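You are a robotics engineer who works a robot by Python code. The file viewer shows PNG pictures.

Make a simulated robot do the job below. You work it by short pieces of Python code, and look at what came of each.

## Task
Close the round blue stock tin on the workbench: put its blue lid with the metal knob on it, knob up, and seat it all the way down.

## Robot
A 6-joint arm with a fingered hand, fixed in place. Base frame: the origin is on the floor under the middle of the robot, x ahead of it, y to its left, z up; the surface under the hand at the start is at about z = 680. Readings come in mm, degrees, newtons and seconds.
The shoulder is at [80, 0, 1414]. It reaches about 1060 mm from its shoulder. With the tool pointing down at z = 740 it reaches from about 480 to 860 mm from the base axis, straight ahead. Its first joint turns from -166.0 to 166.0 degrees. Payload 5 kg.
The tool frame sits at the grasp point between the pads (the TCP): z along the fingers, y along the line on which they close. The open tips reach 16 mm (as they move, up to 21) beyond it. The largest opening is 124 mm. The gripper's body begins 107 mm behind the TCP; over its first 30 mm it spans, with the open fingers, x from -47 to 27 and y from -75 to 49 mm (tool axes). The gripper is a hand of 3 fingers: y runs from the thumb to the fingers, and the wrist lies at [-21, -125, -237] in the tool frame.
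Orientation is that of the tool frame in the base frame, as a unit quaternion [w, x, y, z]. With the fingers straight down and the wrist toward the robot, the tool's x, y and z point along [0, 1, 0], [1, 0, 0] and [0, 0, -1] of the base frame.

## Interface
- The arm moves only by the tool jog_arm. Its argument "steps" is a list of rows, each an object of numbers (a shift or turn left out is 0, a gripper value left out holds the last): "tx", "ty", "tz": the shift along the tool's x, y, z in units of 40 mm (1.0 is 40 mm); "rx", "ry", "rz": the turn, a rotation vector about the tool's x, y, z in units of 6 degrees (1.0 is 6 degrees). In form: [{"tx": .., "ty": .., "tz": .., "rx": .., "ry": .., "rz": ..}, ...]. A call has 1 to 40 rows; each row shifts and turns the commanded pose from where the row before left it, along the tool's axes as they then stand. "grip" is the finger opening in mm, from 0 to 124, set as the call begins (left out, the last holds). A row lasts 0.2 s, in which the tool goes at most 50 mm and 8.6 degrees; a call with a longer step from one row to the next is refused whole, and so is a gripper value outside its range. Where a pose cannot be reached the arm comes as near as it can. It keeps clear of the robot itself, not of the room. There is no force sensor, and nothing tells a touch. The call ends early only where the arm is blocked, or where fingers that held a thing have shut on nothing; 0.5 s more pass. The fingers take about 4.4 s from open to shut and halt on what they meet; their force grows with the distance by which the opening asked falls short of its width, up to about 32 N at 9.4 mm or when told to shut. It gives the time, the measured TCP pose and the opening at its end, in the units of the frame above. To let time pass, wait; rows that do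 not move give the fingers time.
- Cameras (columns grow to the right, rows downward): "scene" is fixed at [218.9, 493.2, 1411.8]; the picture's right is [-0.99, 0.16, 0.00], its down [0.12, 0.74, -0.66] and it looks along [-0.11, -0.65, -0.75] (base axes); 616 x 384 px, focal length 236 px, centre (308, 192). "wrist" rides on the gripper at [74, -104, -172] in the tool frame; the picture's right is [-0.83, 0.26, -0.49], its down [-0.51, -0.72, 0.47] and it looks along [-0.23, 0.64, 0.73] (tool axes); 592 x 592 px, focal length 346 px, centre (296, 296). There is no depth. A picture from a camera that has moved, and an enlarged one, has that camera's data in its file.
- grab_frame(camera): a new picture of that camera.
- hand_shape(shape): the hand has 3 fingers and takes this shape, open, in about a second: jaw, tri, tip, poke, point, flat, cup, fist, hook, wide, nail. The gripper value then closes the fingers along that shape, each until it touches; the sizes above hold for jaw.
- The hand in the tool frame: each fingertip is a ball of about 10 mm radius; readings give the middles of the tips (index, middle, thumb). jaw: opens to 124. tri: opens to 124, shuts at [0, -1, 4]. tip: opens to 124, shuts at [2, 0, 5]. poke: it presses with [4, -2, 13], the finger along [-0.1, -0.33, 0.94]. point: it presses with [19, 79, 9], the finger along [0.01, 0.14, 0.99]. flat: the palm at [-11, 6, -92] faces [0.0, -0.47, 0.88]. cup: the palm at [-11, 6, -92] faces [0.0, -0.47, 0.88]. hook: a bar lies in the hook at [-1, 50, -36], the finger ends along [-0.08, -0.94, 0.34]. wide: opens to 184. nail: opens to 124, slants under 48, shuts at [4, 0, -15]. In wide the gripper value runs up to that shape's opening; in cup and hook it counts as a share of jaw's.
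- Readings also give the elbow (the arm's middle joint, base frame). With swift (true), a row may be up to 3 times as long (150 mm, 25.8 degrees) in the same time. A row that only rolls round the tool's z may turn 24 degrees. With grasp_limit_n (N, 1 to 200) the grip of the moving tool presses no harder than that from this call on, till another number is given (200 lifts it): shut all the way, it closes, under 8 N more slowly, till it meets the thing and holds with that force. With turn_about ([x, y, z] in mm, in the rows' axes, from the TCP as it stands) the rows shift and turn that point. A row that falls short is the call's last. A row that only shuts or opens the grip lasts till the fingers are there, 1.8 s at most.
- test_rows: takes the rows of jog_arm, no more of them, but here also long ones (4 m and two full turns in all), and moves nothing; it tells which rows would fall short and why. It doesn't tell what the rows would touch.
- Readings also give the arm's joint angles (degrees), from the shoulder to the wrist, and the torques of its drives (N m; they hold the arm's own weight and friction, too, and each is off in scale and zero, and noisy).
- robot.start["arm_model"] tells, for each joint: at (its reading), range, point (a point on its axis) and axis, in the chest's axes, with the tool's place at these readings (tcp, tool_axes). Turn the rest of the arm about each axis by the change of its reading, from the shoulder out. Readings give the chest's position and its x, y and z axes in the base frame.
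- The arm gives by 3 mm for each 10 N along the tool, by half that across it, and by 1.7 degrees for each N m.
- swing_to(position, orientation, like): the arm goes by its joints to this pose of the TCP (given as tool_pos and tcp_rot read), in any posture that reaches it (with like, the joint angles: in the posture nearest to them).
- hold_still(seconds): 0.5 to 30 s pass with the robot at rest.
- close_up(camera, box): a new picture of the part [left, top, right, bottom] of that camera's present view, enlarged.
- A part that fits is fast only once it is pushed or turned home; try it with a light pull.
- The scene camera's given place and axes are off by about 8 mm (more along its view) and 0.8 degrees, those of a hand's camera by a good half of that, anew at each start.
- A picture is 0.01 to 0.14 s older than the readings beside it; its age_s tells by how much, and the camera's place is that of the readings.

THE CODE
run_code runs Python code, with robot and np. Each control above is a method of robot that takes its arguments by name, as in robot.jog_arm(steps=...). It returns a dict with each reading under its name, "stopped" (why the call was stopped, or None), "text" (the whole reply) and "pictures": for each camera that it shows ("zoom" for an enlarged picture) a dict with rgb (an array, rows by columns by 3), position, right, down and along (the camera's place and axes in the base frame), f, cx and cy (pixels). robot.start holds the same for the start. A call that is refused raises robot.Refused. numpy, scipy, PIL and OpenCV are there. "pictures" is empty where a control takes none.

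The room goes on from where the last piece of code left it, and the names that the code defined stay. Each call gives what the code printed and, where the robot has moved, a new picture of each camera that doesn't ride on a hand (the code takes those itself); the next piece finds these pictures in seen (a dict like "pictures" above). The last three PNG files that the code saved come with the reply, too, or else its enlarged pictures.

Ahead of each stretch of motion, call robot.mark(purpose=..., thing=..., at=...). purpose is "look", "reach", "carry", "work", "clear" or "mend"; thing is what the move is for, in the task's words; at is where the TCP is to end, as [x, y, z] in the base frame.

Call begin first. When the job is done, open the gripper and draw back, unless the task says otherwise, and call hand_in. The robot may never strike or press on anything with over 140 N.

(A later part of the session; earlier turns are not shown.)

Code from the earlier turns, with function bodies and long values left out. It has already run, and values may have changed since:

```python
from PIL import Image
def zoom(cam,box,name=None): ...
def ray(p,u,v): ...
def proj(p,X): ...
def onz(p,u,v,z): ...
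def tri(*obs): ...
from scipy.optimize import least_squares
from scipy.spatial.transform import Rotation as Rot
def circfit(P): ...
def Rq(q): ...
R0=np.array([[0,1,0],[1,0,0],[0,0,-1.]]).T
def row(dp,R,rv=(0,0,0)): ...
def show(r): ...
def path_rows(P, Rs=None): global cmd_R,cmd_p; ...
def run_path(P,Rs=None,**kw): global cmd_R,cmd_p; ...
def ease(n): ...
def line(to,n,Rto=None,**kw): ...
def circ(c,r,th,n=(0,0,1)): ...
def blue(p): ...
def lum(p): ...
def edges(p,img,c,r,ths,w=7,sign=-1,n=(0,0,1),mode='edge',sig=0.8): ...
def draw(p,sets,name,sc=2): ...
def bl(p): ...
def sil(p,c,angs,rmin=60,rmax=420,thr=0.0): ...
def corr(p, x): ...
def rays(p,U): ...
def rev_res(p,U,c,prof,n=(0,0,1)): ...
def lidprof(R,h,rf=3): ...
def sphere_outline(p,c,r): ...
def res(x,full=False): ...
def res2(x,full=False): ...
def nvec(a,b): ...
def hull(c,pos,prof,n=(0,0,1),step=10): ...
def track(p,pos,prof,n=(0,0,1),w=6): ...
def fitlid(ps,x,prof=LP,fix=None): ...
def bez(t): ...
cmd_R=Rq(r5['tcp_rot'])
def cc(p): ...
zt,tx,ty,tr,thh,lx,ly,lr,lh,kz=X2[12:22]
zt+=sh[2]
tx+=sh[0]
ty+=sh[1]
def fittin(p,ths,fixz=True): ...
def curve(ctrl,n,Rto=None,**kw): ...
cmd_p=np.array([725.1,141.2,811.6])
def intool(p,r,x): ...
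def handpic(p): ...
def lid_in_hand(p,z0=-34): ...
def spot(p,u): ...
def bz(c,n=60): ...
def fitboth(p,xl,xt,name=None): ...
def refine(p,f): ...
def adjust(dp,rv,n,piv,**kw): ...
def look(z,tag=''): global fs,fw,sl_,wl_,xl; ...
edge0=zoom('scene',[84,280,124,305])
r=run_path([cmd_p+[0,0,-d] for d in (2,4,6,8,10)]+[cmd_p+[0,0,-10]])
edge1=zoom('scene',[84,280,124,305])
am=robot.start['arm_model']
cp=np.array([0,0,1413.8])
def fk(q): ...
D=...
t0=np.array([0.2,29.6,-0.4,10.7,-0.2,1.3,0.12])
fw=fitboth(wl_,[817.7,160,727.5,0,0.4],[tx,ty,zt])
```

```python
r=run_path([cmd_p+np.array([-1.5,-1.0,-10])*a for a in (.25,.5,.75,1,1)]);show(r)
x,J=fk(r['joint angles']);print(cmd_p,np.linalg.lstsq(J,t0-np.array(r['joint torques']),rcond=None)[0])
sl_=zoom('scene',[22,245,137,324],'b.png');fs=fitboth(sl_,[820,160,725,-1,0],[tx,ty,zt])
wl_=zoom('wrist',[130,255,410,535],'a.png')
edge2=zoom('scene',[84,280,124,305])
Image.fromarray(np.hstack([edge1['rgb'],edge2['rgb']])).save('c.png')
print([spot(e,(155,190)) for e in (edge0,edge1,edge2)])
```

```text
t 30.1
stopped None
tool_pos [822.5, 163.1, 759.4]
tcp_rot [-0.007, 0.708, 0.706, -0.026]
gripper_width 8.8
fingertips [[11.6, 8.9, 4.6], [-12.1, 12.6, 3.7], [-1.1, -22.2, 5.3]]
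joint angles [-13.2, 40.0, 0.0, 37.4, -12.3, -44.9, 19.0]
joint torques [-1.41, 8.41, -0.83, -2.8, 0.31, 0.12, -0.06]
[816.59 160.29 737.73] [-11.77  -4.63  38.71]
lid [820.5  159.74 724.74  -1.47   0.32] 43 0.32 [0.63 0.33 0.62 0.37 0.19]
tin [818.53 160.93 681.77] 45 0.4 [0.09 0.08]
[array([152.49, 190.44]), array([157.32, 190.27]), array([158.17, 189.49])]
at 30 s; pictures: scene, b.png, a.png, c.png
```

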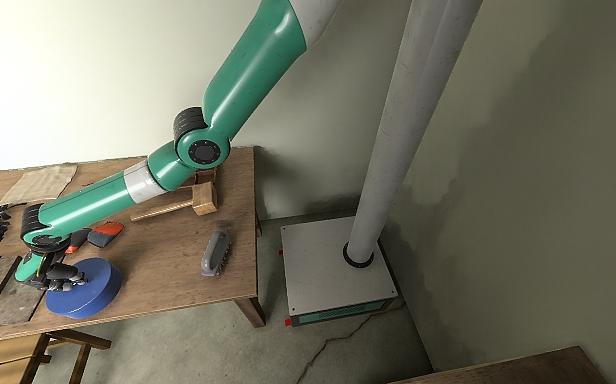

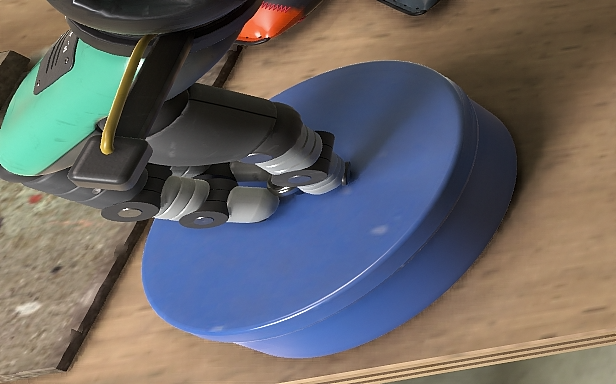

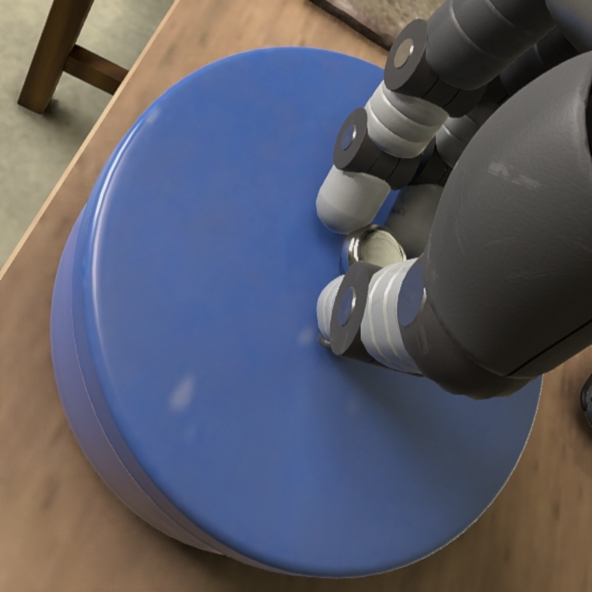

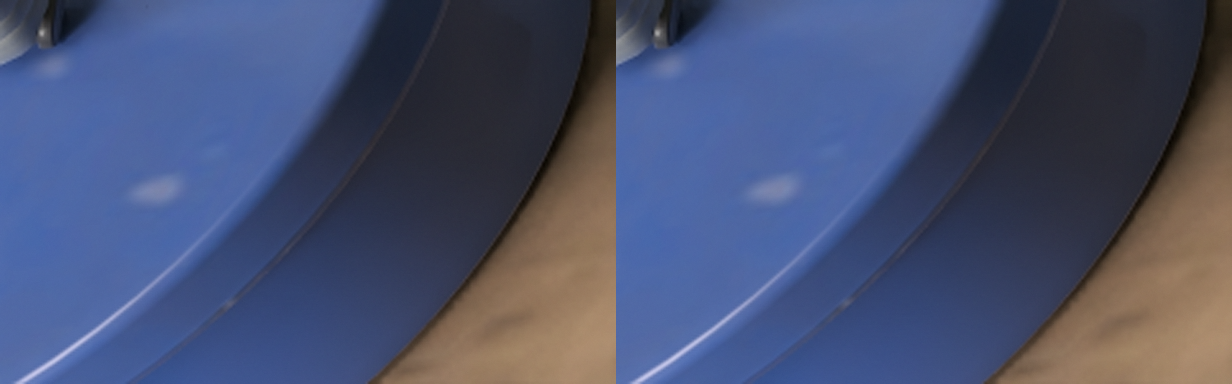

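```python
robot.mark(purpose='work',thing='blue lid, light pull to check that it holds',at=[818,162,765])
slP=sl_
N=np.array([818.1,161.3,759.5]);A=cmd_p.copy()
r=run_path([A+(N-A)*a for a in (.2,.5,.8,1)]+[N+[0,0,d] for d in (2,4,5)]);show(r)
x,J=fk(r['joint angles']);print(cmd_p,np.linalg.lstsq(J,t0-np.array(r['joint torques']),rcond=None)[0])
sl_=zoom('scene',[22,245,137,324],'b.png');fs=fitboth(sl_,[820,160,728,-1,0],[tx,ty,zt])
wl_=zoom('wrist',[130,255,410,535],'a.png')
edge3=zoom('scene',[84,280,124,305])
Image.fromarray(np.hstack([edge2['rgb'],edge3['rgb']])).save('c.png')
```

```text
t 31.8
stopped None
tool_pos [819.2, 162.1, 765.2]
tcp_rot [-0.005, 0.707, 0.707, -0.028]
gripper_width 10.8
fingertips [[11.6, 12.1, 5.4], [-13.5, 14.6, 4.4], [0.0, -19.3, 4.8]]
joint angles [-13.3, 37.9, 0.0, 42.5, -12.2, -47.6, 18.3]
joint torques [-0.19, 29.36, -0.46, 10.78, -0.17, 1.24, 0.11]
[818.1 161.3 764.5] [ 0.85 -0.31 -0.45]
lid [820.75 158.76 728.52  -3.31   1.12] 45 0.35 [0.61 0.35 0.58 0.44 0.24]
tin [818.34 160.77 681.77] 46 0.55 [0.09 0.08]
at 32 s; pictures: scene, b.png, a.png, c.png
```

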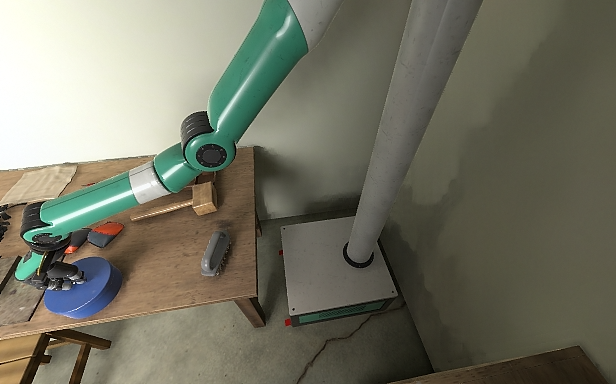

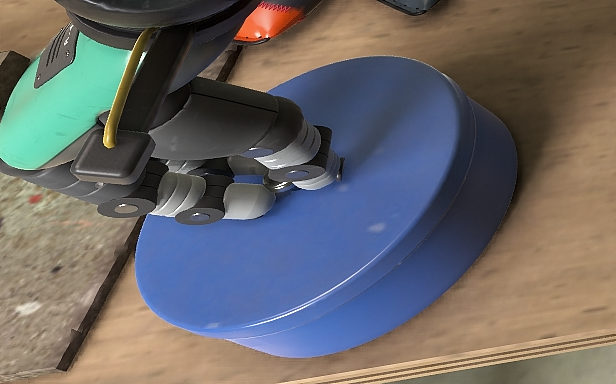

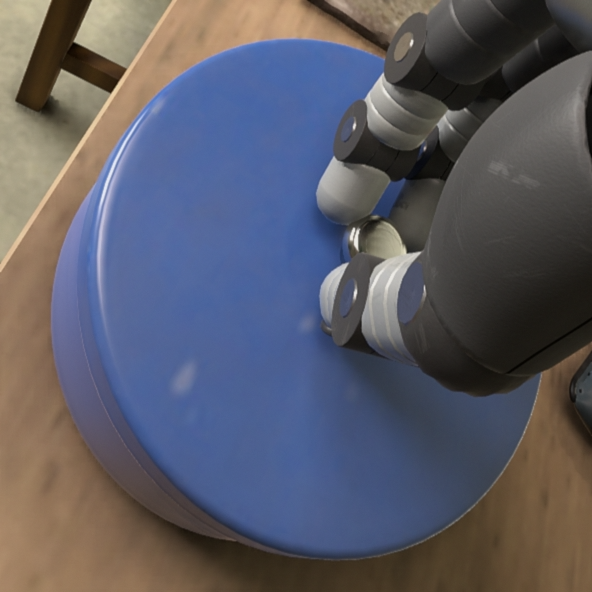

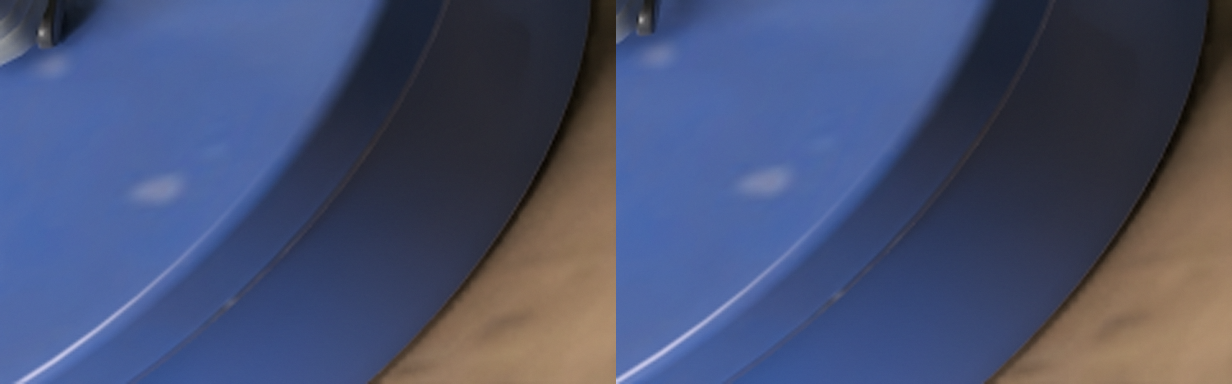

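```python
fw=fitboth(wl_,[819.5,160,731,-1,0.5],[tx,ty,zt],'a.png');xl=refine(wl_,fw)
c=cc(edge2);X=np.array([765,190,745.]);print([proj(c,X+d)[0]-proj(c,X)[0] for d in np.eye(3)])
for e in (edge0,edge1,edge2,edge3):
    c=cc(e)
    er=edges(c,e['rgb'][...,0].astype(float),[tx,ty,729.5],lr,np.arange(130,185,2.),w=14,mode='ridge',sig=1)
    s=least_squares(lambda z:rev_res(c,er,[tx,ty,z[0]],[(0,lr)]),[728],loss='soft_l1',f_scale=.1)
    eb=edges(c,bl(e),[tx,ty,zt],tr,np.arange(135,190,2.),w=8)
    s2=least_squares(lambda z:rev_res(c,eb,[tx,ty,z[0]],[(0,tr)]),[zt],loss='soft_l1',f_scale=.1)
    print(s.x-zt-thh,len(er),np.median(np.abs(s.fun)),s2.x-zt)
```

```text
lid [819.39 159.03 732.53  -1.12   0.84] 71 0.13 [0.1  0.08 0.14 0.29 0.25]
tin [819.06 160.55 681.77] 29 0.07 [0.14 0.09]
lid [819.3  159.11 732.37  -1.55   1.21] 30 0.16 rel [ 0.24 -1.43 -8.06]
[array([-5.95,  0.89]), array([-2.35,  5.59]), array([-3.76, -1.88])]
[-11.54] 26 0.0496299807614124 [0.58]
[-12.4] 26 0.0371499531801875 [0.62]
[-12.41] 26 0.05149321302066698 [0.7]
[-9.55] 26 0.07155736716700417 [0.47]
at 32 s; pictures: a.png
```

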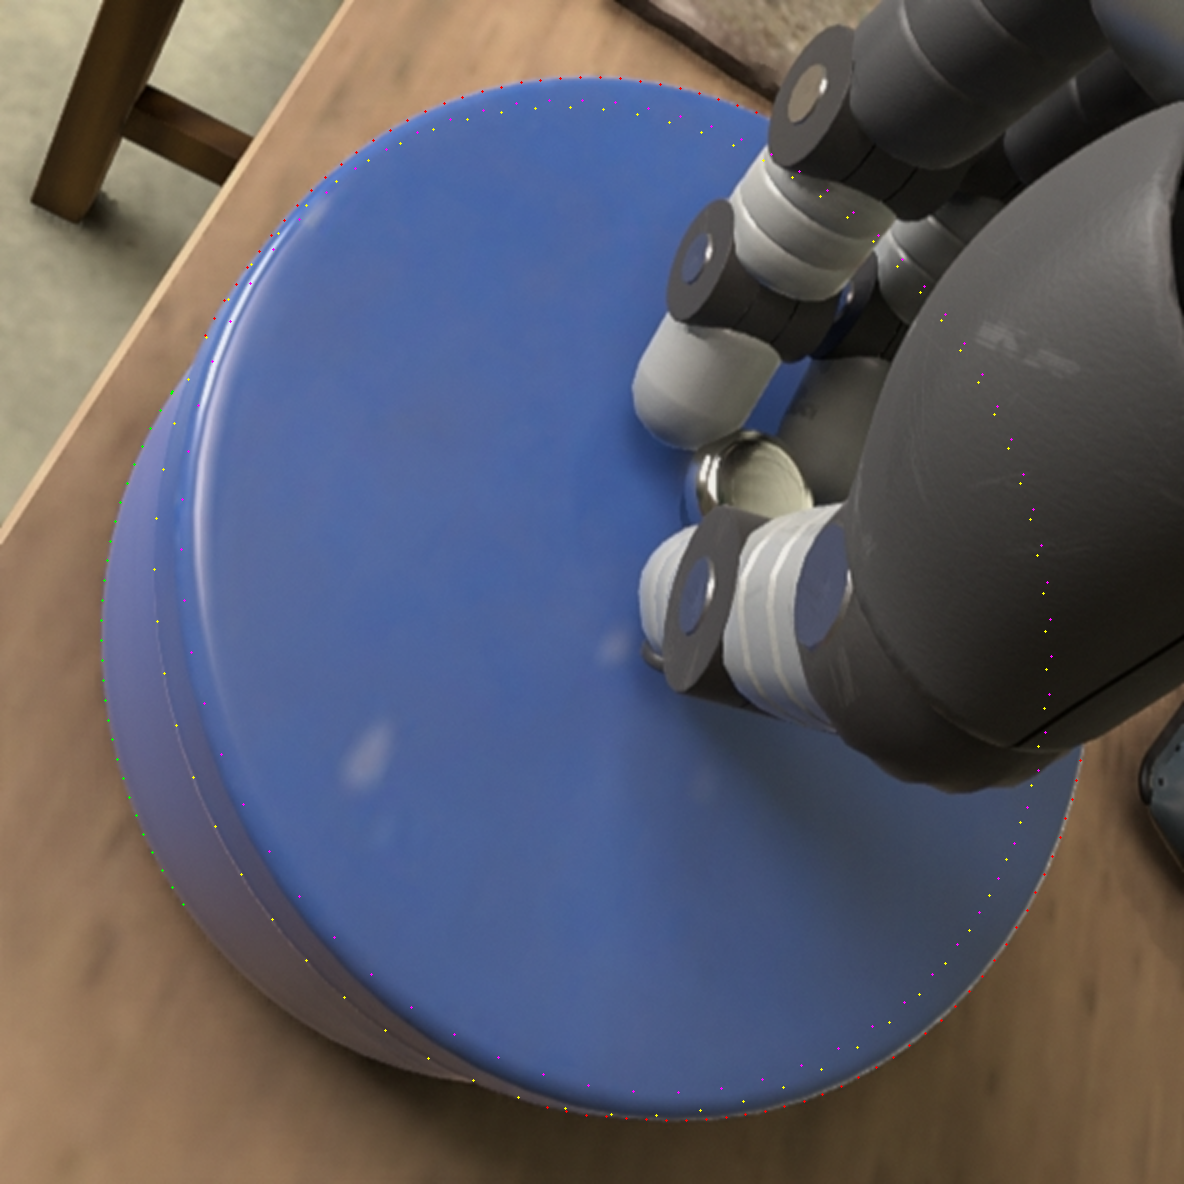

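```python
robot.mark(purpose='work',thing='blue lid, lifted clear to be pressed home again',at=[818,162,777])
r=adjust([-0.2,0.9,11.5],[0.8,1.2,0],4,[0,-2,-33.5]);show(r);print(cmd_p)
look(743.5)
```

```text
t 33.0
stopped None
tool_pos [818.7, 162.8, 777.9]
tcp_rot [-0.016, 0.706, 0.707, -0.03]
gripper_width 10.8
fingertips [[11.6, 12.1, 5.4], [-13.5, 14.6, 4.4], [0.0, -19.3, 4.8]]
joint angles [-13.0, 38.1, 0.0, 44.5, -10.3, -50.6, 16.8]
joint torques [0.04, 29.4, -0.38, 10.98, -0.17, 1.31, 0.08]
[818.6  161.73 776.02]
lid [818.53 159.67 744.86  -0.84   0.62] 73 0.18 [0.1  0.08 0.15 0.37 0.27]
tin [818.47 160.35 681.77] 25 0.05 [0.15 0.11]
lid [818.52 159.7  744.77  -1.04   0.82] 30 0.18 rel [ 0.06 -0.65  4.34]
lid [820.47 159.58 741.45  -1.42   0.33] 43 0.34 [0.59 0.32 0.59 0.35 0.19]
tin [818.31 160.76 681.77] 50 1.19 [0.09 0.08]
at 33 s; pictures: scene, b.png, a.png
```

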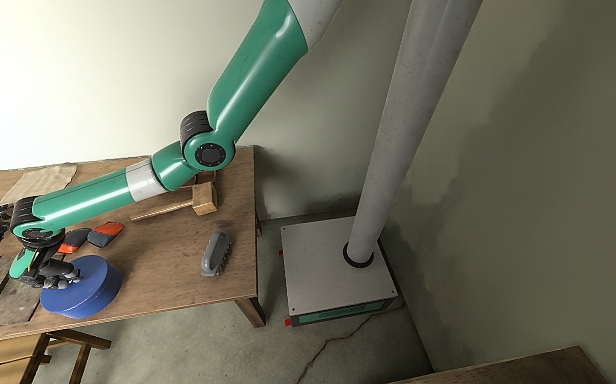

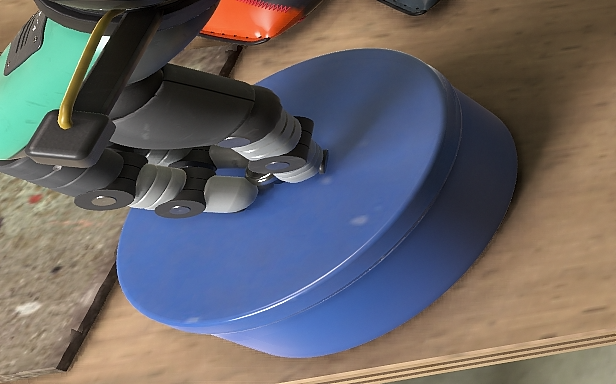

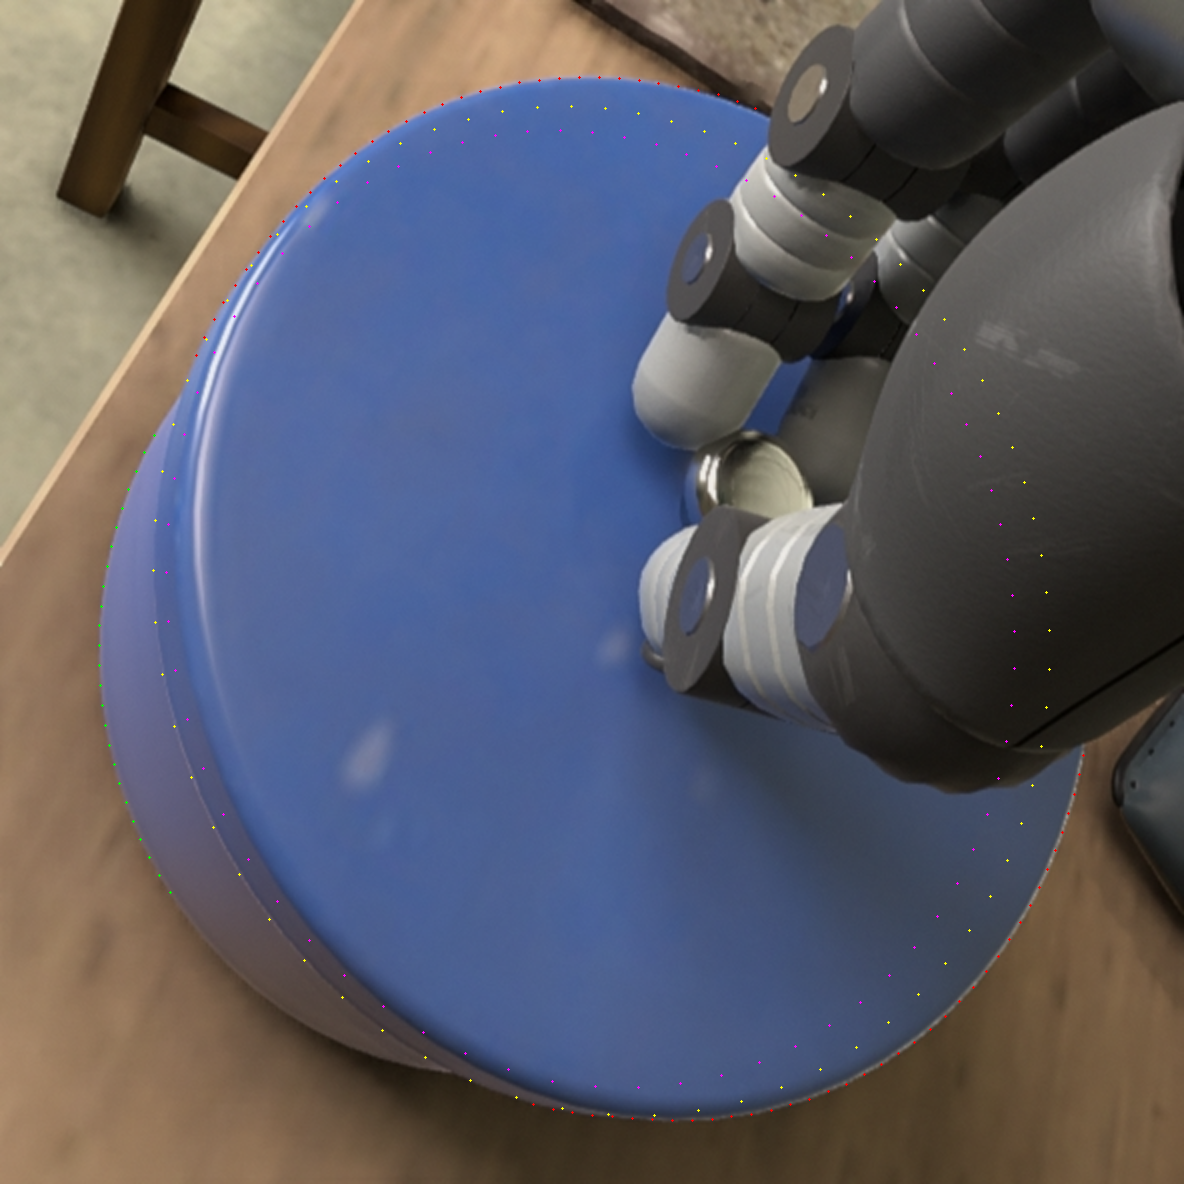

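```python
robot.mark(purpose='work',thing='blue lid, pressed home on the tin',at=[819,162,760])
Rn=Rot.from_rotvec(np.radians([0.15,0.25,0])).as_matrix()@cmd_R
Ps=[cmd_p+[0,0.45,-d] for d in (1.5,4,7,10,13,15)]
r=run_path(Ps,[Rn]*len(Ps));show(r)
x,J=fk(r['joint angles']);print(cmd_p,np.linalg.lstsq(J,t0-np.array(r['joint torques']),rcond=None)[0])
look(730)
```

```text
t 34.6
stopped None
tool_pos [818.6, 164.2, 761.3]
tcp_rot [-0.016, 0.706, 0.707, -0.031]
gripper_width 10.9
fingertips [[12.9, 11.3, 4.0], [-13.5, 14.6, 4.4], [0.0, -19.3, 4.8]]
joint angles [-13.0, 39.3, 0.0, 39.8, -10.9, -47.2, 17.8]
joint torques [-0.26, 29.08, -0.54, 10.95, -0.02, 1.24, 0.11]
[818.6  162.18 761.02] [ 1.12 -0.4  -0.5 ]
lid [819.38 159.76 728.3    0.01   0.26] 73 0.13 [0.09 0.08 0.14 0.28 0.25]
tin [819.17 160.14 681.77] 24 0.04 [0.16 0.12]
lid [819.31 159.85 728.13  -0.38   0.66] 30 0.16 rel [  0.15  -0.29 -12.3 ]
lid [820.14 159.93 725.75  -1.61   0.33] 44 0.3 [0.62 0.32 0.59 0.37 0.18]
tin [818.33 160.76 681.77] 45 0.41 [0.08 0.08]
at 35 s; pictures: scene, b.png, a.png
```

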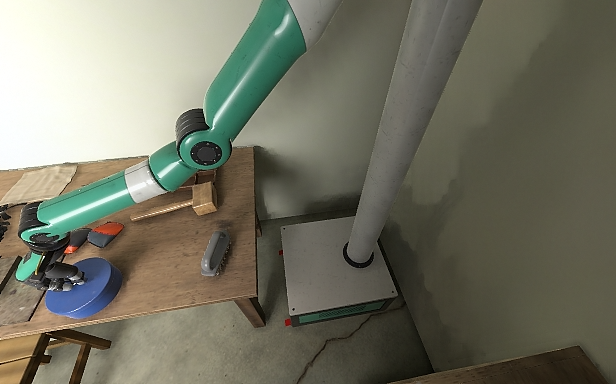

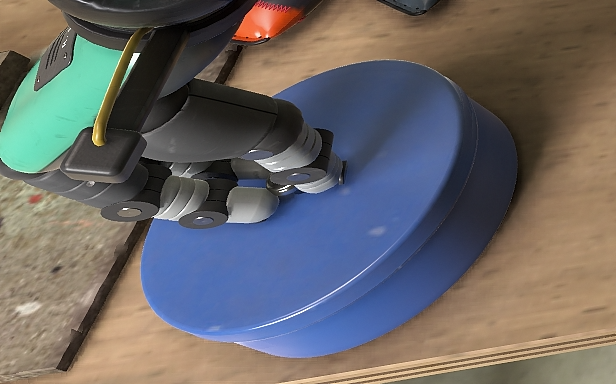

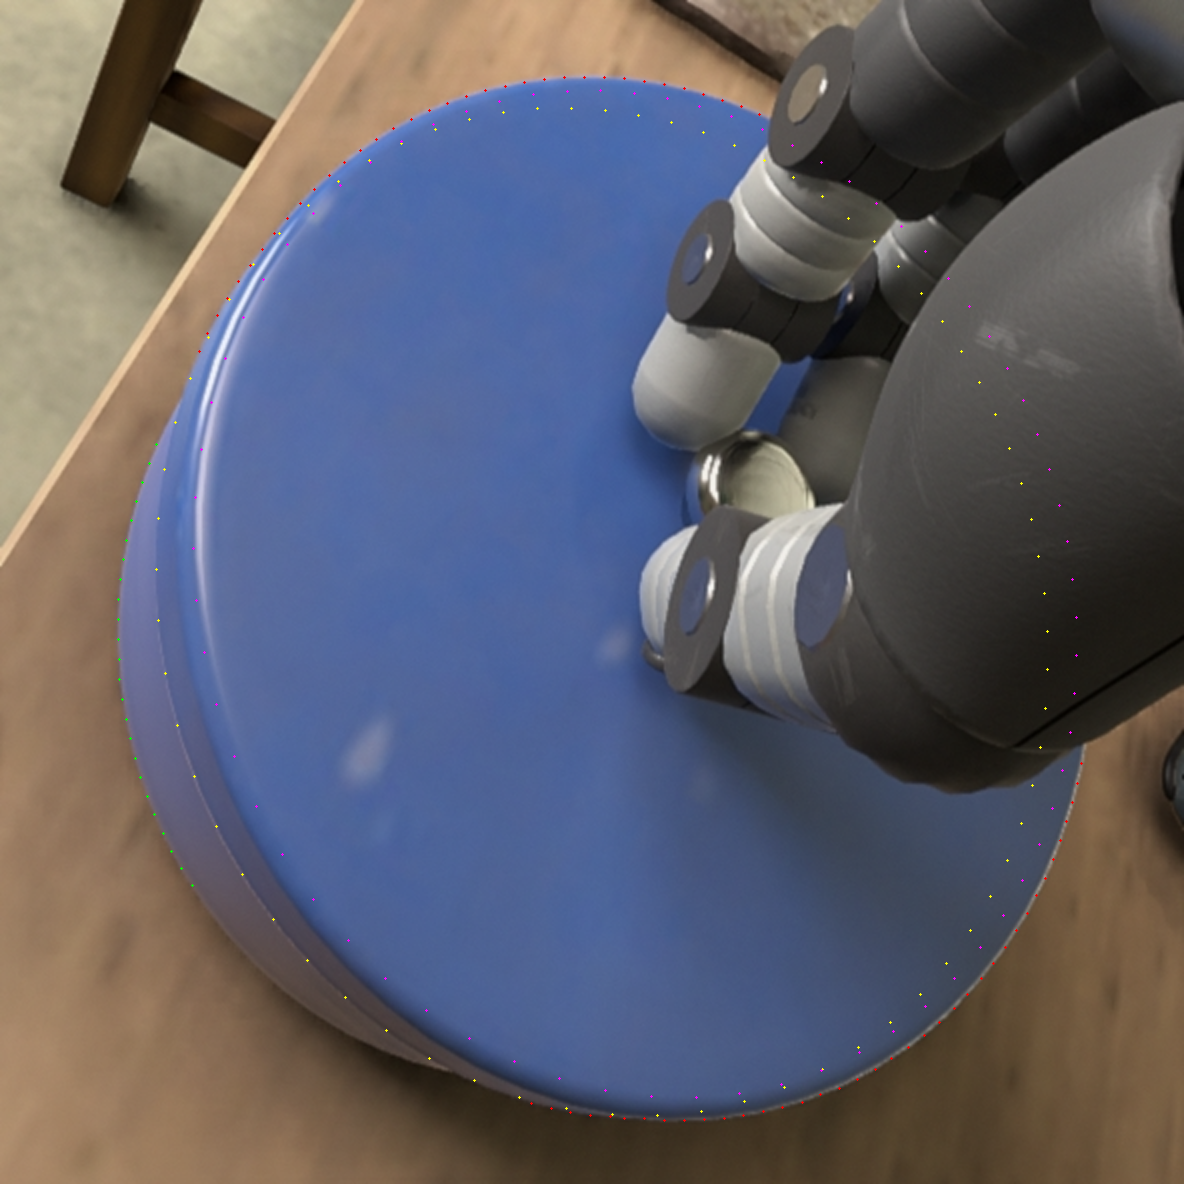

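```python
N=cmd_p.copy()
r=run_path([N+np.array([-5,-2.2,-33])*a for a in (.05,.15,.3,.45,.6,.75,.9,1,1,1,1)]);show(r)
x,J=fk(r['joint angles']);print(cmd_p,np.linalg.lstsq(J,t0-np.array(r['joint torques']),rcond=None)[0])
def seat():
    e=zoom('scene',[84,280,124,305]);c=cc(e)
    er=edges(c,e['rgb'][...,0].astype(float),[tx,ty,729.5],lr,np.arange(130,185,2.),w=16,mode='ridge',sig=1)
    s=least_squares(lambda z:rev_res(c,er,[tx,ty,z[0]],[(0,lr)]),[728],loss='soft_l1',f_scale=.1)
    eb=edges(c,bl(e),[tx,ty,zt+1.5],tr,np.arange(135,190,2.),w=14)
    s2=least_squares(lambda z:rev_res(c,eb,[tx,ty,z[0]],[(0,tr)]),[zt],loss='soft_l1',f_scale=.1)
    print('lid edge',s.x-zt-thh,len(er),np.median(np.abs(s.fun)),'tin foot',s2.x-zt);return e
edge4=seat()
slP=zoom('scene',[22,245,137,324],'b.png');fs=fitboth(slP,[820,160,725,-1,0],[tx,ty,zt])
wlP=zoom('wrist',[130,255,410,535],'a.png')
```

```text
t 36.8
stopped None
tool_pos [824.0, 164.4, 758.6]
tcp_rot [-0.021, 0.707, 0.706, -0.029]
gripper_width 13.4
fingertips [[11.0, 7.0, 3.7], [-13.1, 12.1, 2.9], [-2.0, -23.4, 3.8]]
joint angles [-12.9, 41.9, 0.0, 33.9, -10.8, -44.2, 18.3]
joint torques [-0.65, -2.53, -0.48, -8.71, 0.05, -0.93, -0.24]
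[813.6  159.98 728.02] [-14.05  -4.15  54.69]
lid edge [-12.46] 26 0.032000983469264124 tin foot [0.59]
lid [820.6  159.53 724.55  -1.41   0.29] 43 0.32 [0.6  0.32 0.6  0.36 0.19]
tin [818.42 160.83 681.77] 45 0.4 [0.08 0.08]
at 37 s; pictures: scene, b.png, a.png
```

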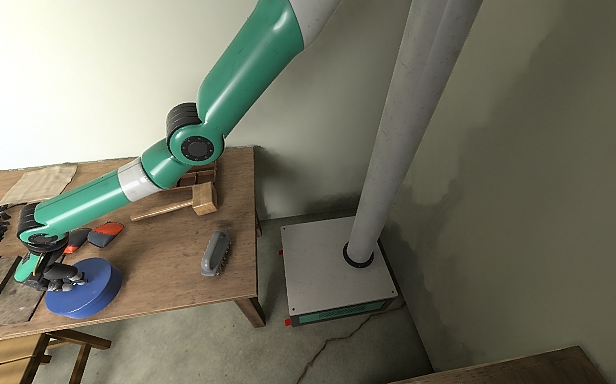

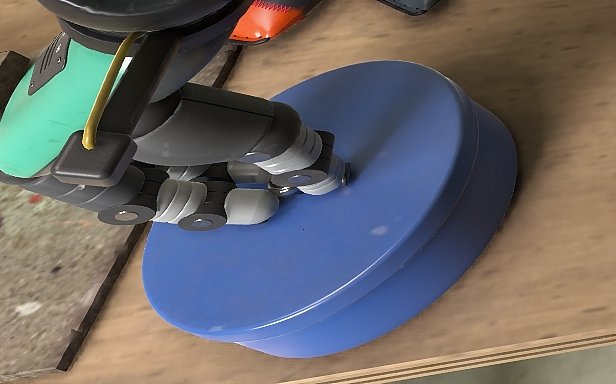

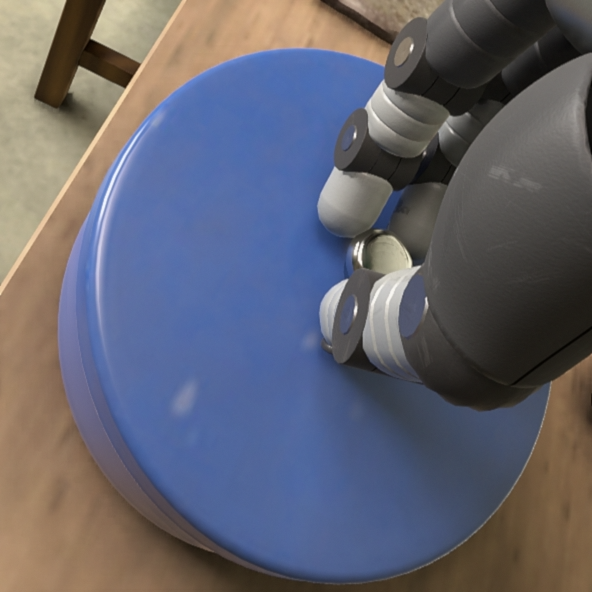

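```python
robot.mark(purpose='clear',thing='blue lid on the stock tin',at=[740,150,890])
A=cmd_p.copy();Nn=N+[0,0,-2]
r=run_path([A+(Nn-A)*a for a in (.15,.4,.7,.9,1)]);show(r)
r=robot.jog_arm(steps=[{}],grip=36);show(r)
if r['gripper_width']>30:
    P,Rs,_=curve([cmd_p,cmd_p+[0,0,70],[790,158,870],[740,150,890]],9,R0)
    r=run_path(P,Rs,grip=80);show(r)
edge5=seat()
slF=zoom('scene',[22,245,137,324],'b.png');fs=fitboth(slF,[820,160,725,-1,0],[tx,ty,zt])
wF=robot.grab_frame(camera='wrist')['pictures']['wrist'];Image.fromarray(wF['rgb']).save('c.png')
u=proj(cc(wF),np.array([tx,ty,720]))[0]
wlF=zoom('wrist',[int(u[0]-100),int(u[1]-100),int(u[0]+100),int(u[1]+100)],'a.png')
fw=fitboth(wlF,[tx,ty,727.5,0,0],[tx,ty,zt]);xl=refine(wlF,fw)
```

```text
t 38.2
stopped None
tool_pos [820.2, 163.8, 760.4]
tcp_rot [-0.016, 0.707, 0.707, -0.03]
gripper_width 11.7
fingertips [[12.4, 11.0, 3.6], [-12.9, 15.2, 4.0], [-1.9, -19.0, 3.9]]
joint angles [-13.1, 39.4, 0.0, 39.1, -11.0, -46.7, 17.9]
joint torques [-0.18, 29.32, -0.4, 10.65, -0.02, 1.14, 0.1]
t 39.9
stopped None
tool_pos [820.5, 163.3, 762.5]
tcp_rot [-0.016, 0.706, 0.707, -0.028]
gripper_width 39.1
fingertips [[12.1, 32.5, 4.3], [-13.3, 25.8, 5.1], [-0.9, -29.0, 4.1]]
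joint angles [-13.1, 39.3, 0.0, 39.5, -10.8, -46.8, 17.7]
joint torques [0.55, 26.48, -0.49, 9.22, -0.33, 0.92, 0.07]
t 42.2
stopped None
tool_pos [740.0, 149.8, 891.8]
tcp_rot [0.001, 0.706, 0.708, 0.0]
gripper_width 80.0
fingertips [[11.3, 50.2, 5.3], [-12.7, 48.8, 5.2], [-0.2, -51.0, 4.8]]
joint angles [-13.6, 21.8, 0.0, 87.8, -8.5, -73.4, 13.2]
joint torques [0.03, 23.43, -0.57, 10.82, -0.16, 1.26, 0.1]
lid edge [-12.37] 26 0.051807536998725326 tin foot [0.69]
lid [820.84 159.47 724.76  -0.97   0.18] 59 0.25 [0.54 0.3  0.56 0.23 0.16]
tin [818.5  160.82 681.77] 45 0.41 [0.09 0.08]
lid [819.62 160.31 725.37  -0.49  -0.17] 71 0.09 [0.15 0.07 0.21 0.24 0.18]
tin [818.43 160.61 681.77] 38 0.16 [0.07 0.09]
lid [819.75 160.3  725.47  -0.21  -0.1 ] 30 0.09 rel [  1.32  -0.32 -14.96]
at 42 s; pictures: scene, b.png, c.png, a.png
```

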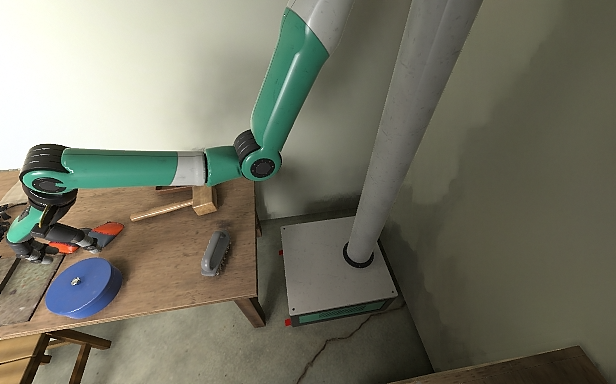

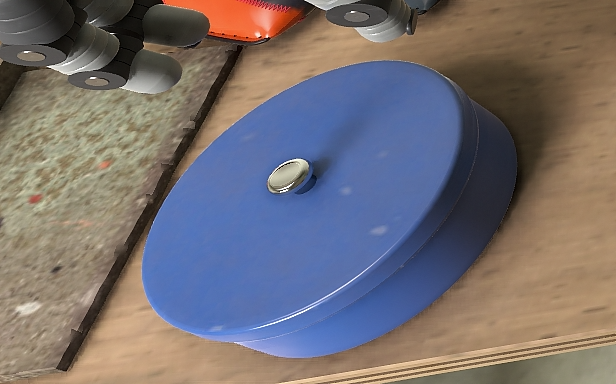

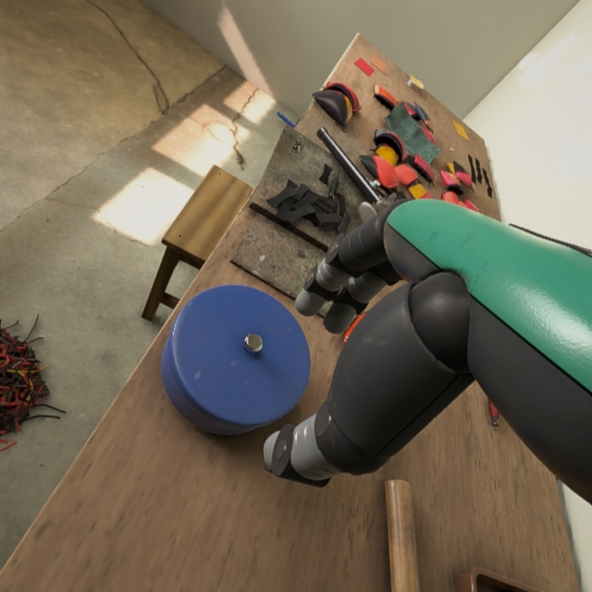

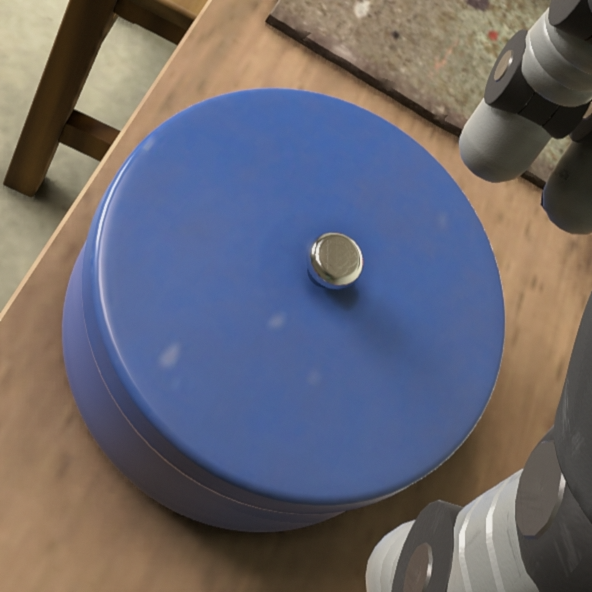

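Request:
hand_in()

```text
Handed in.
```

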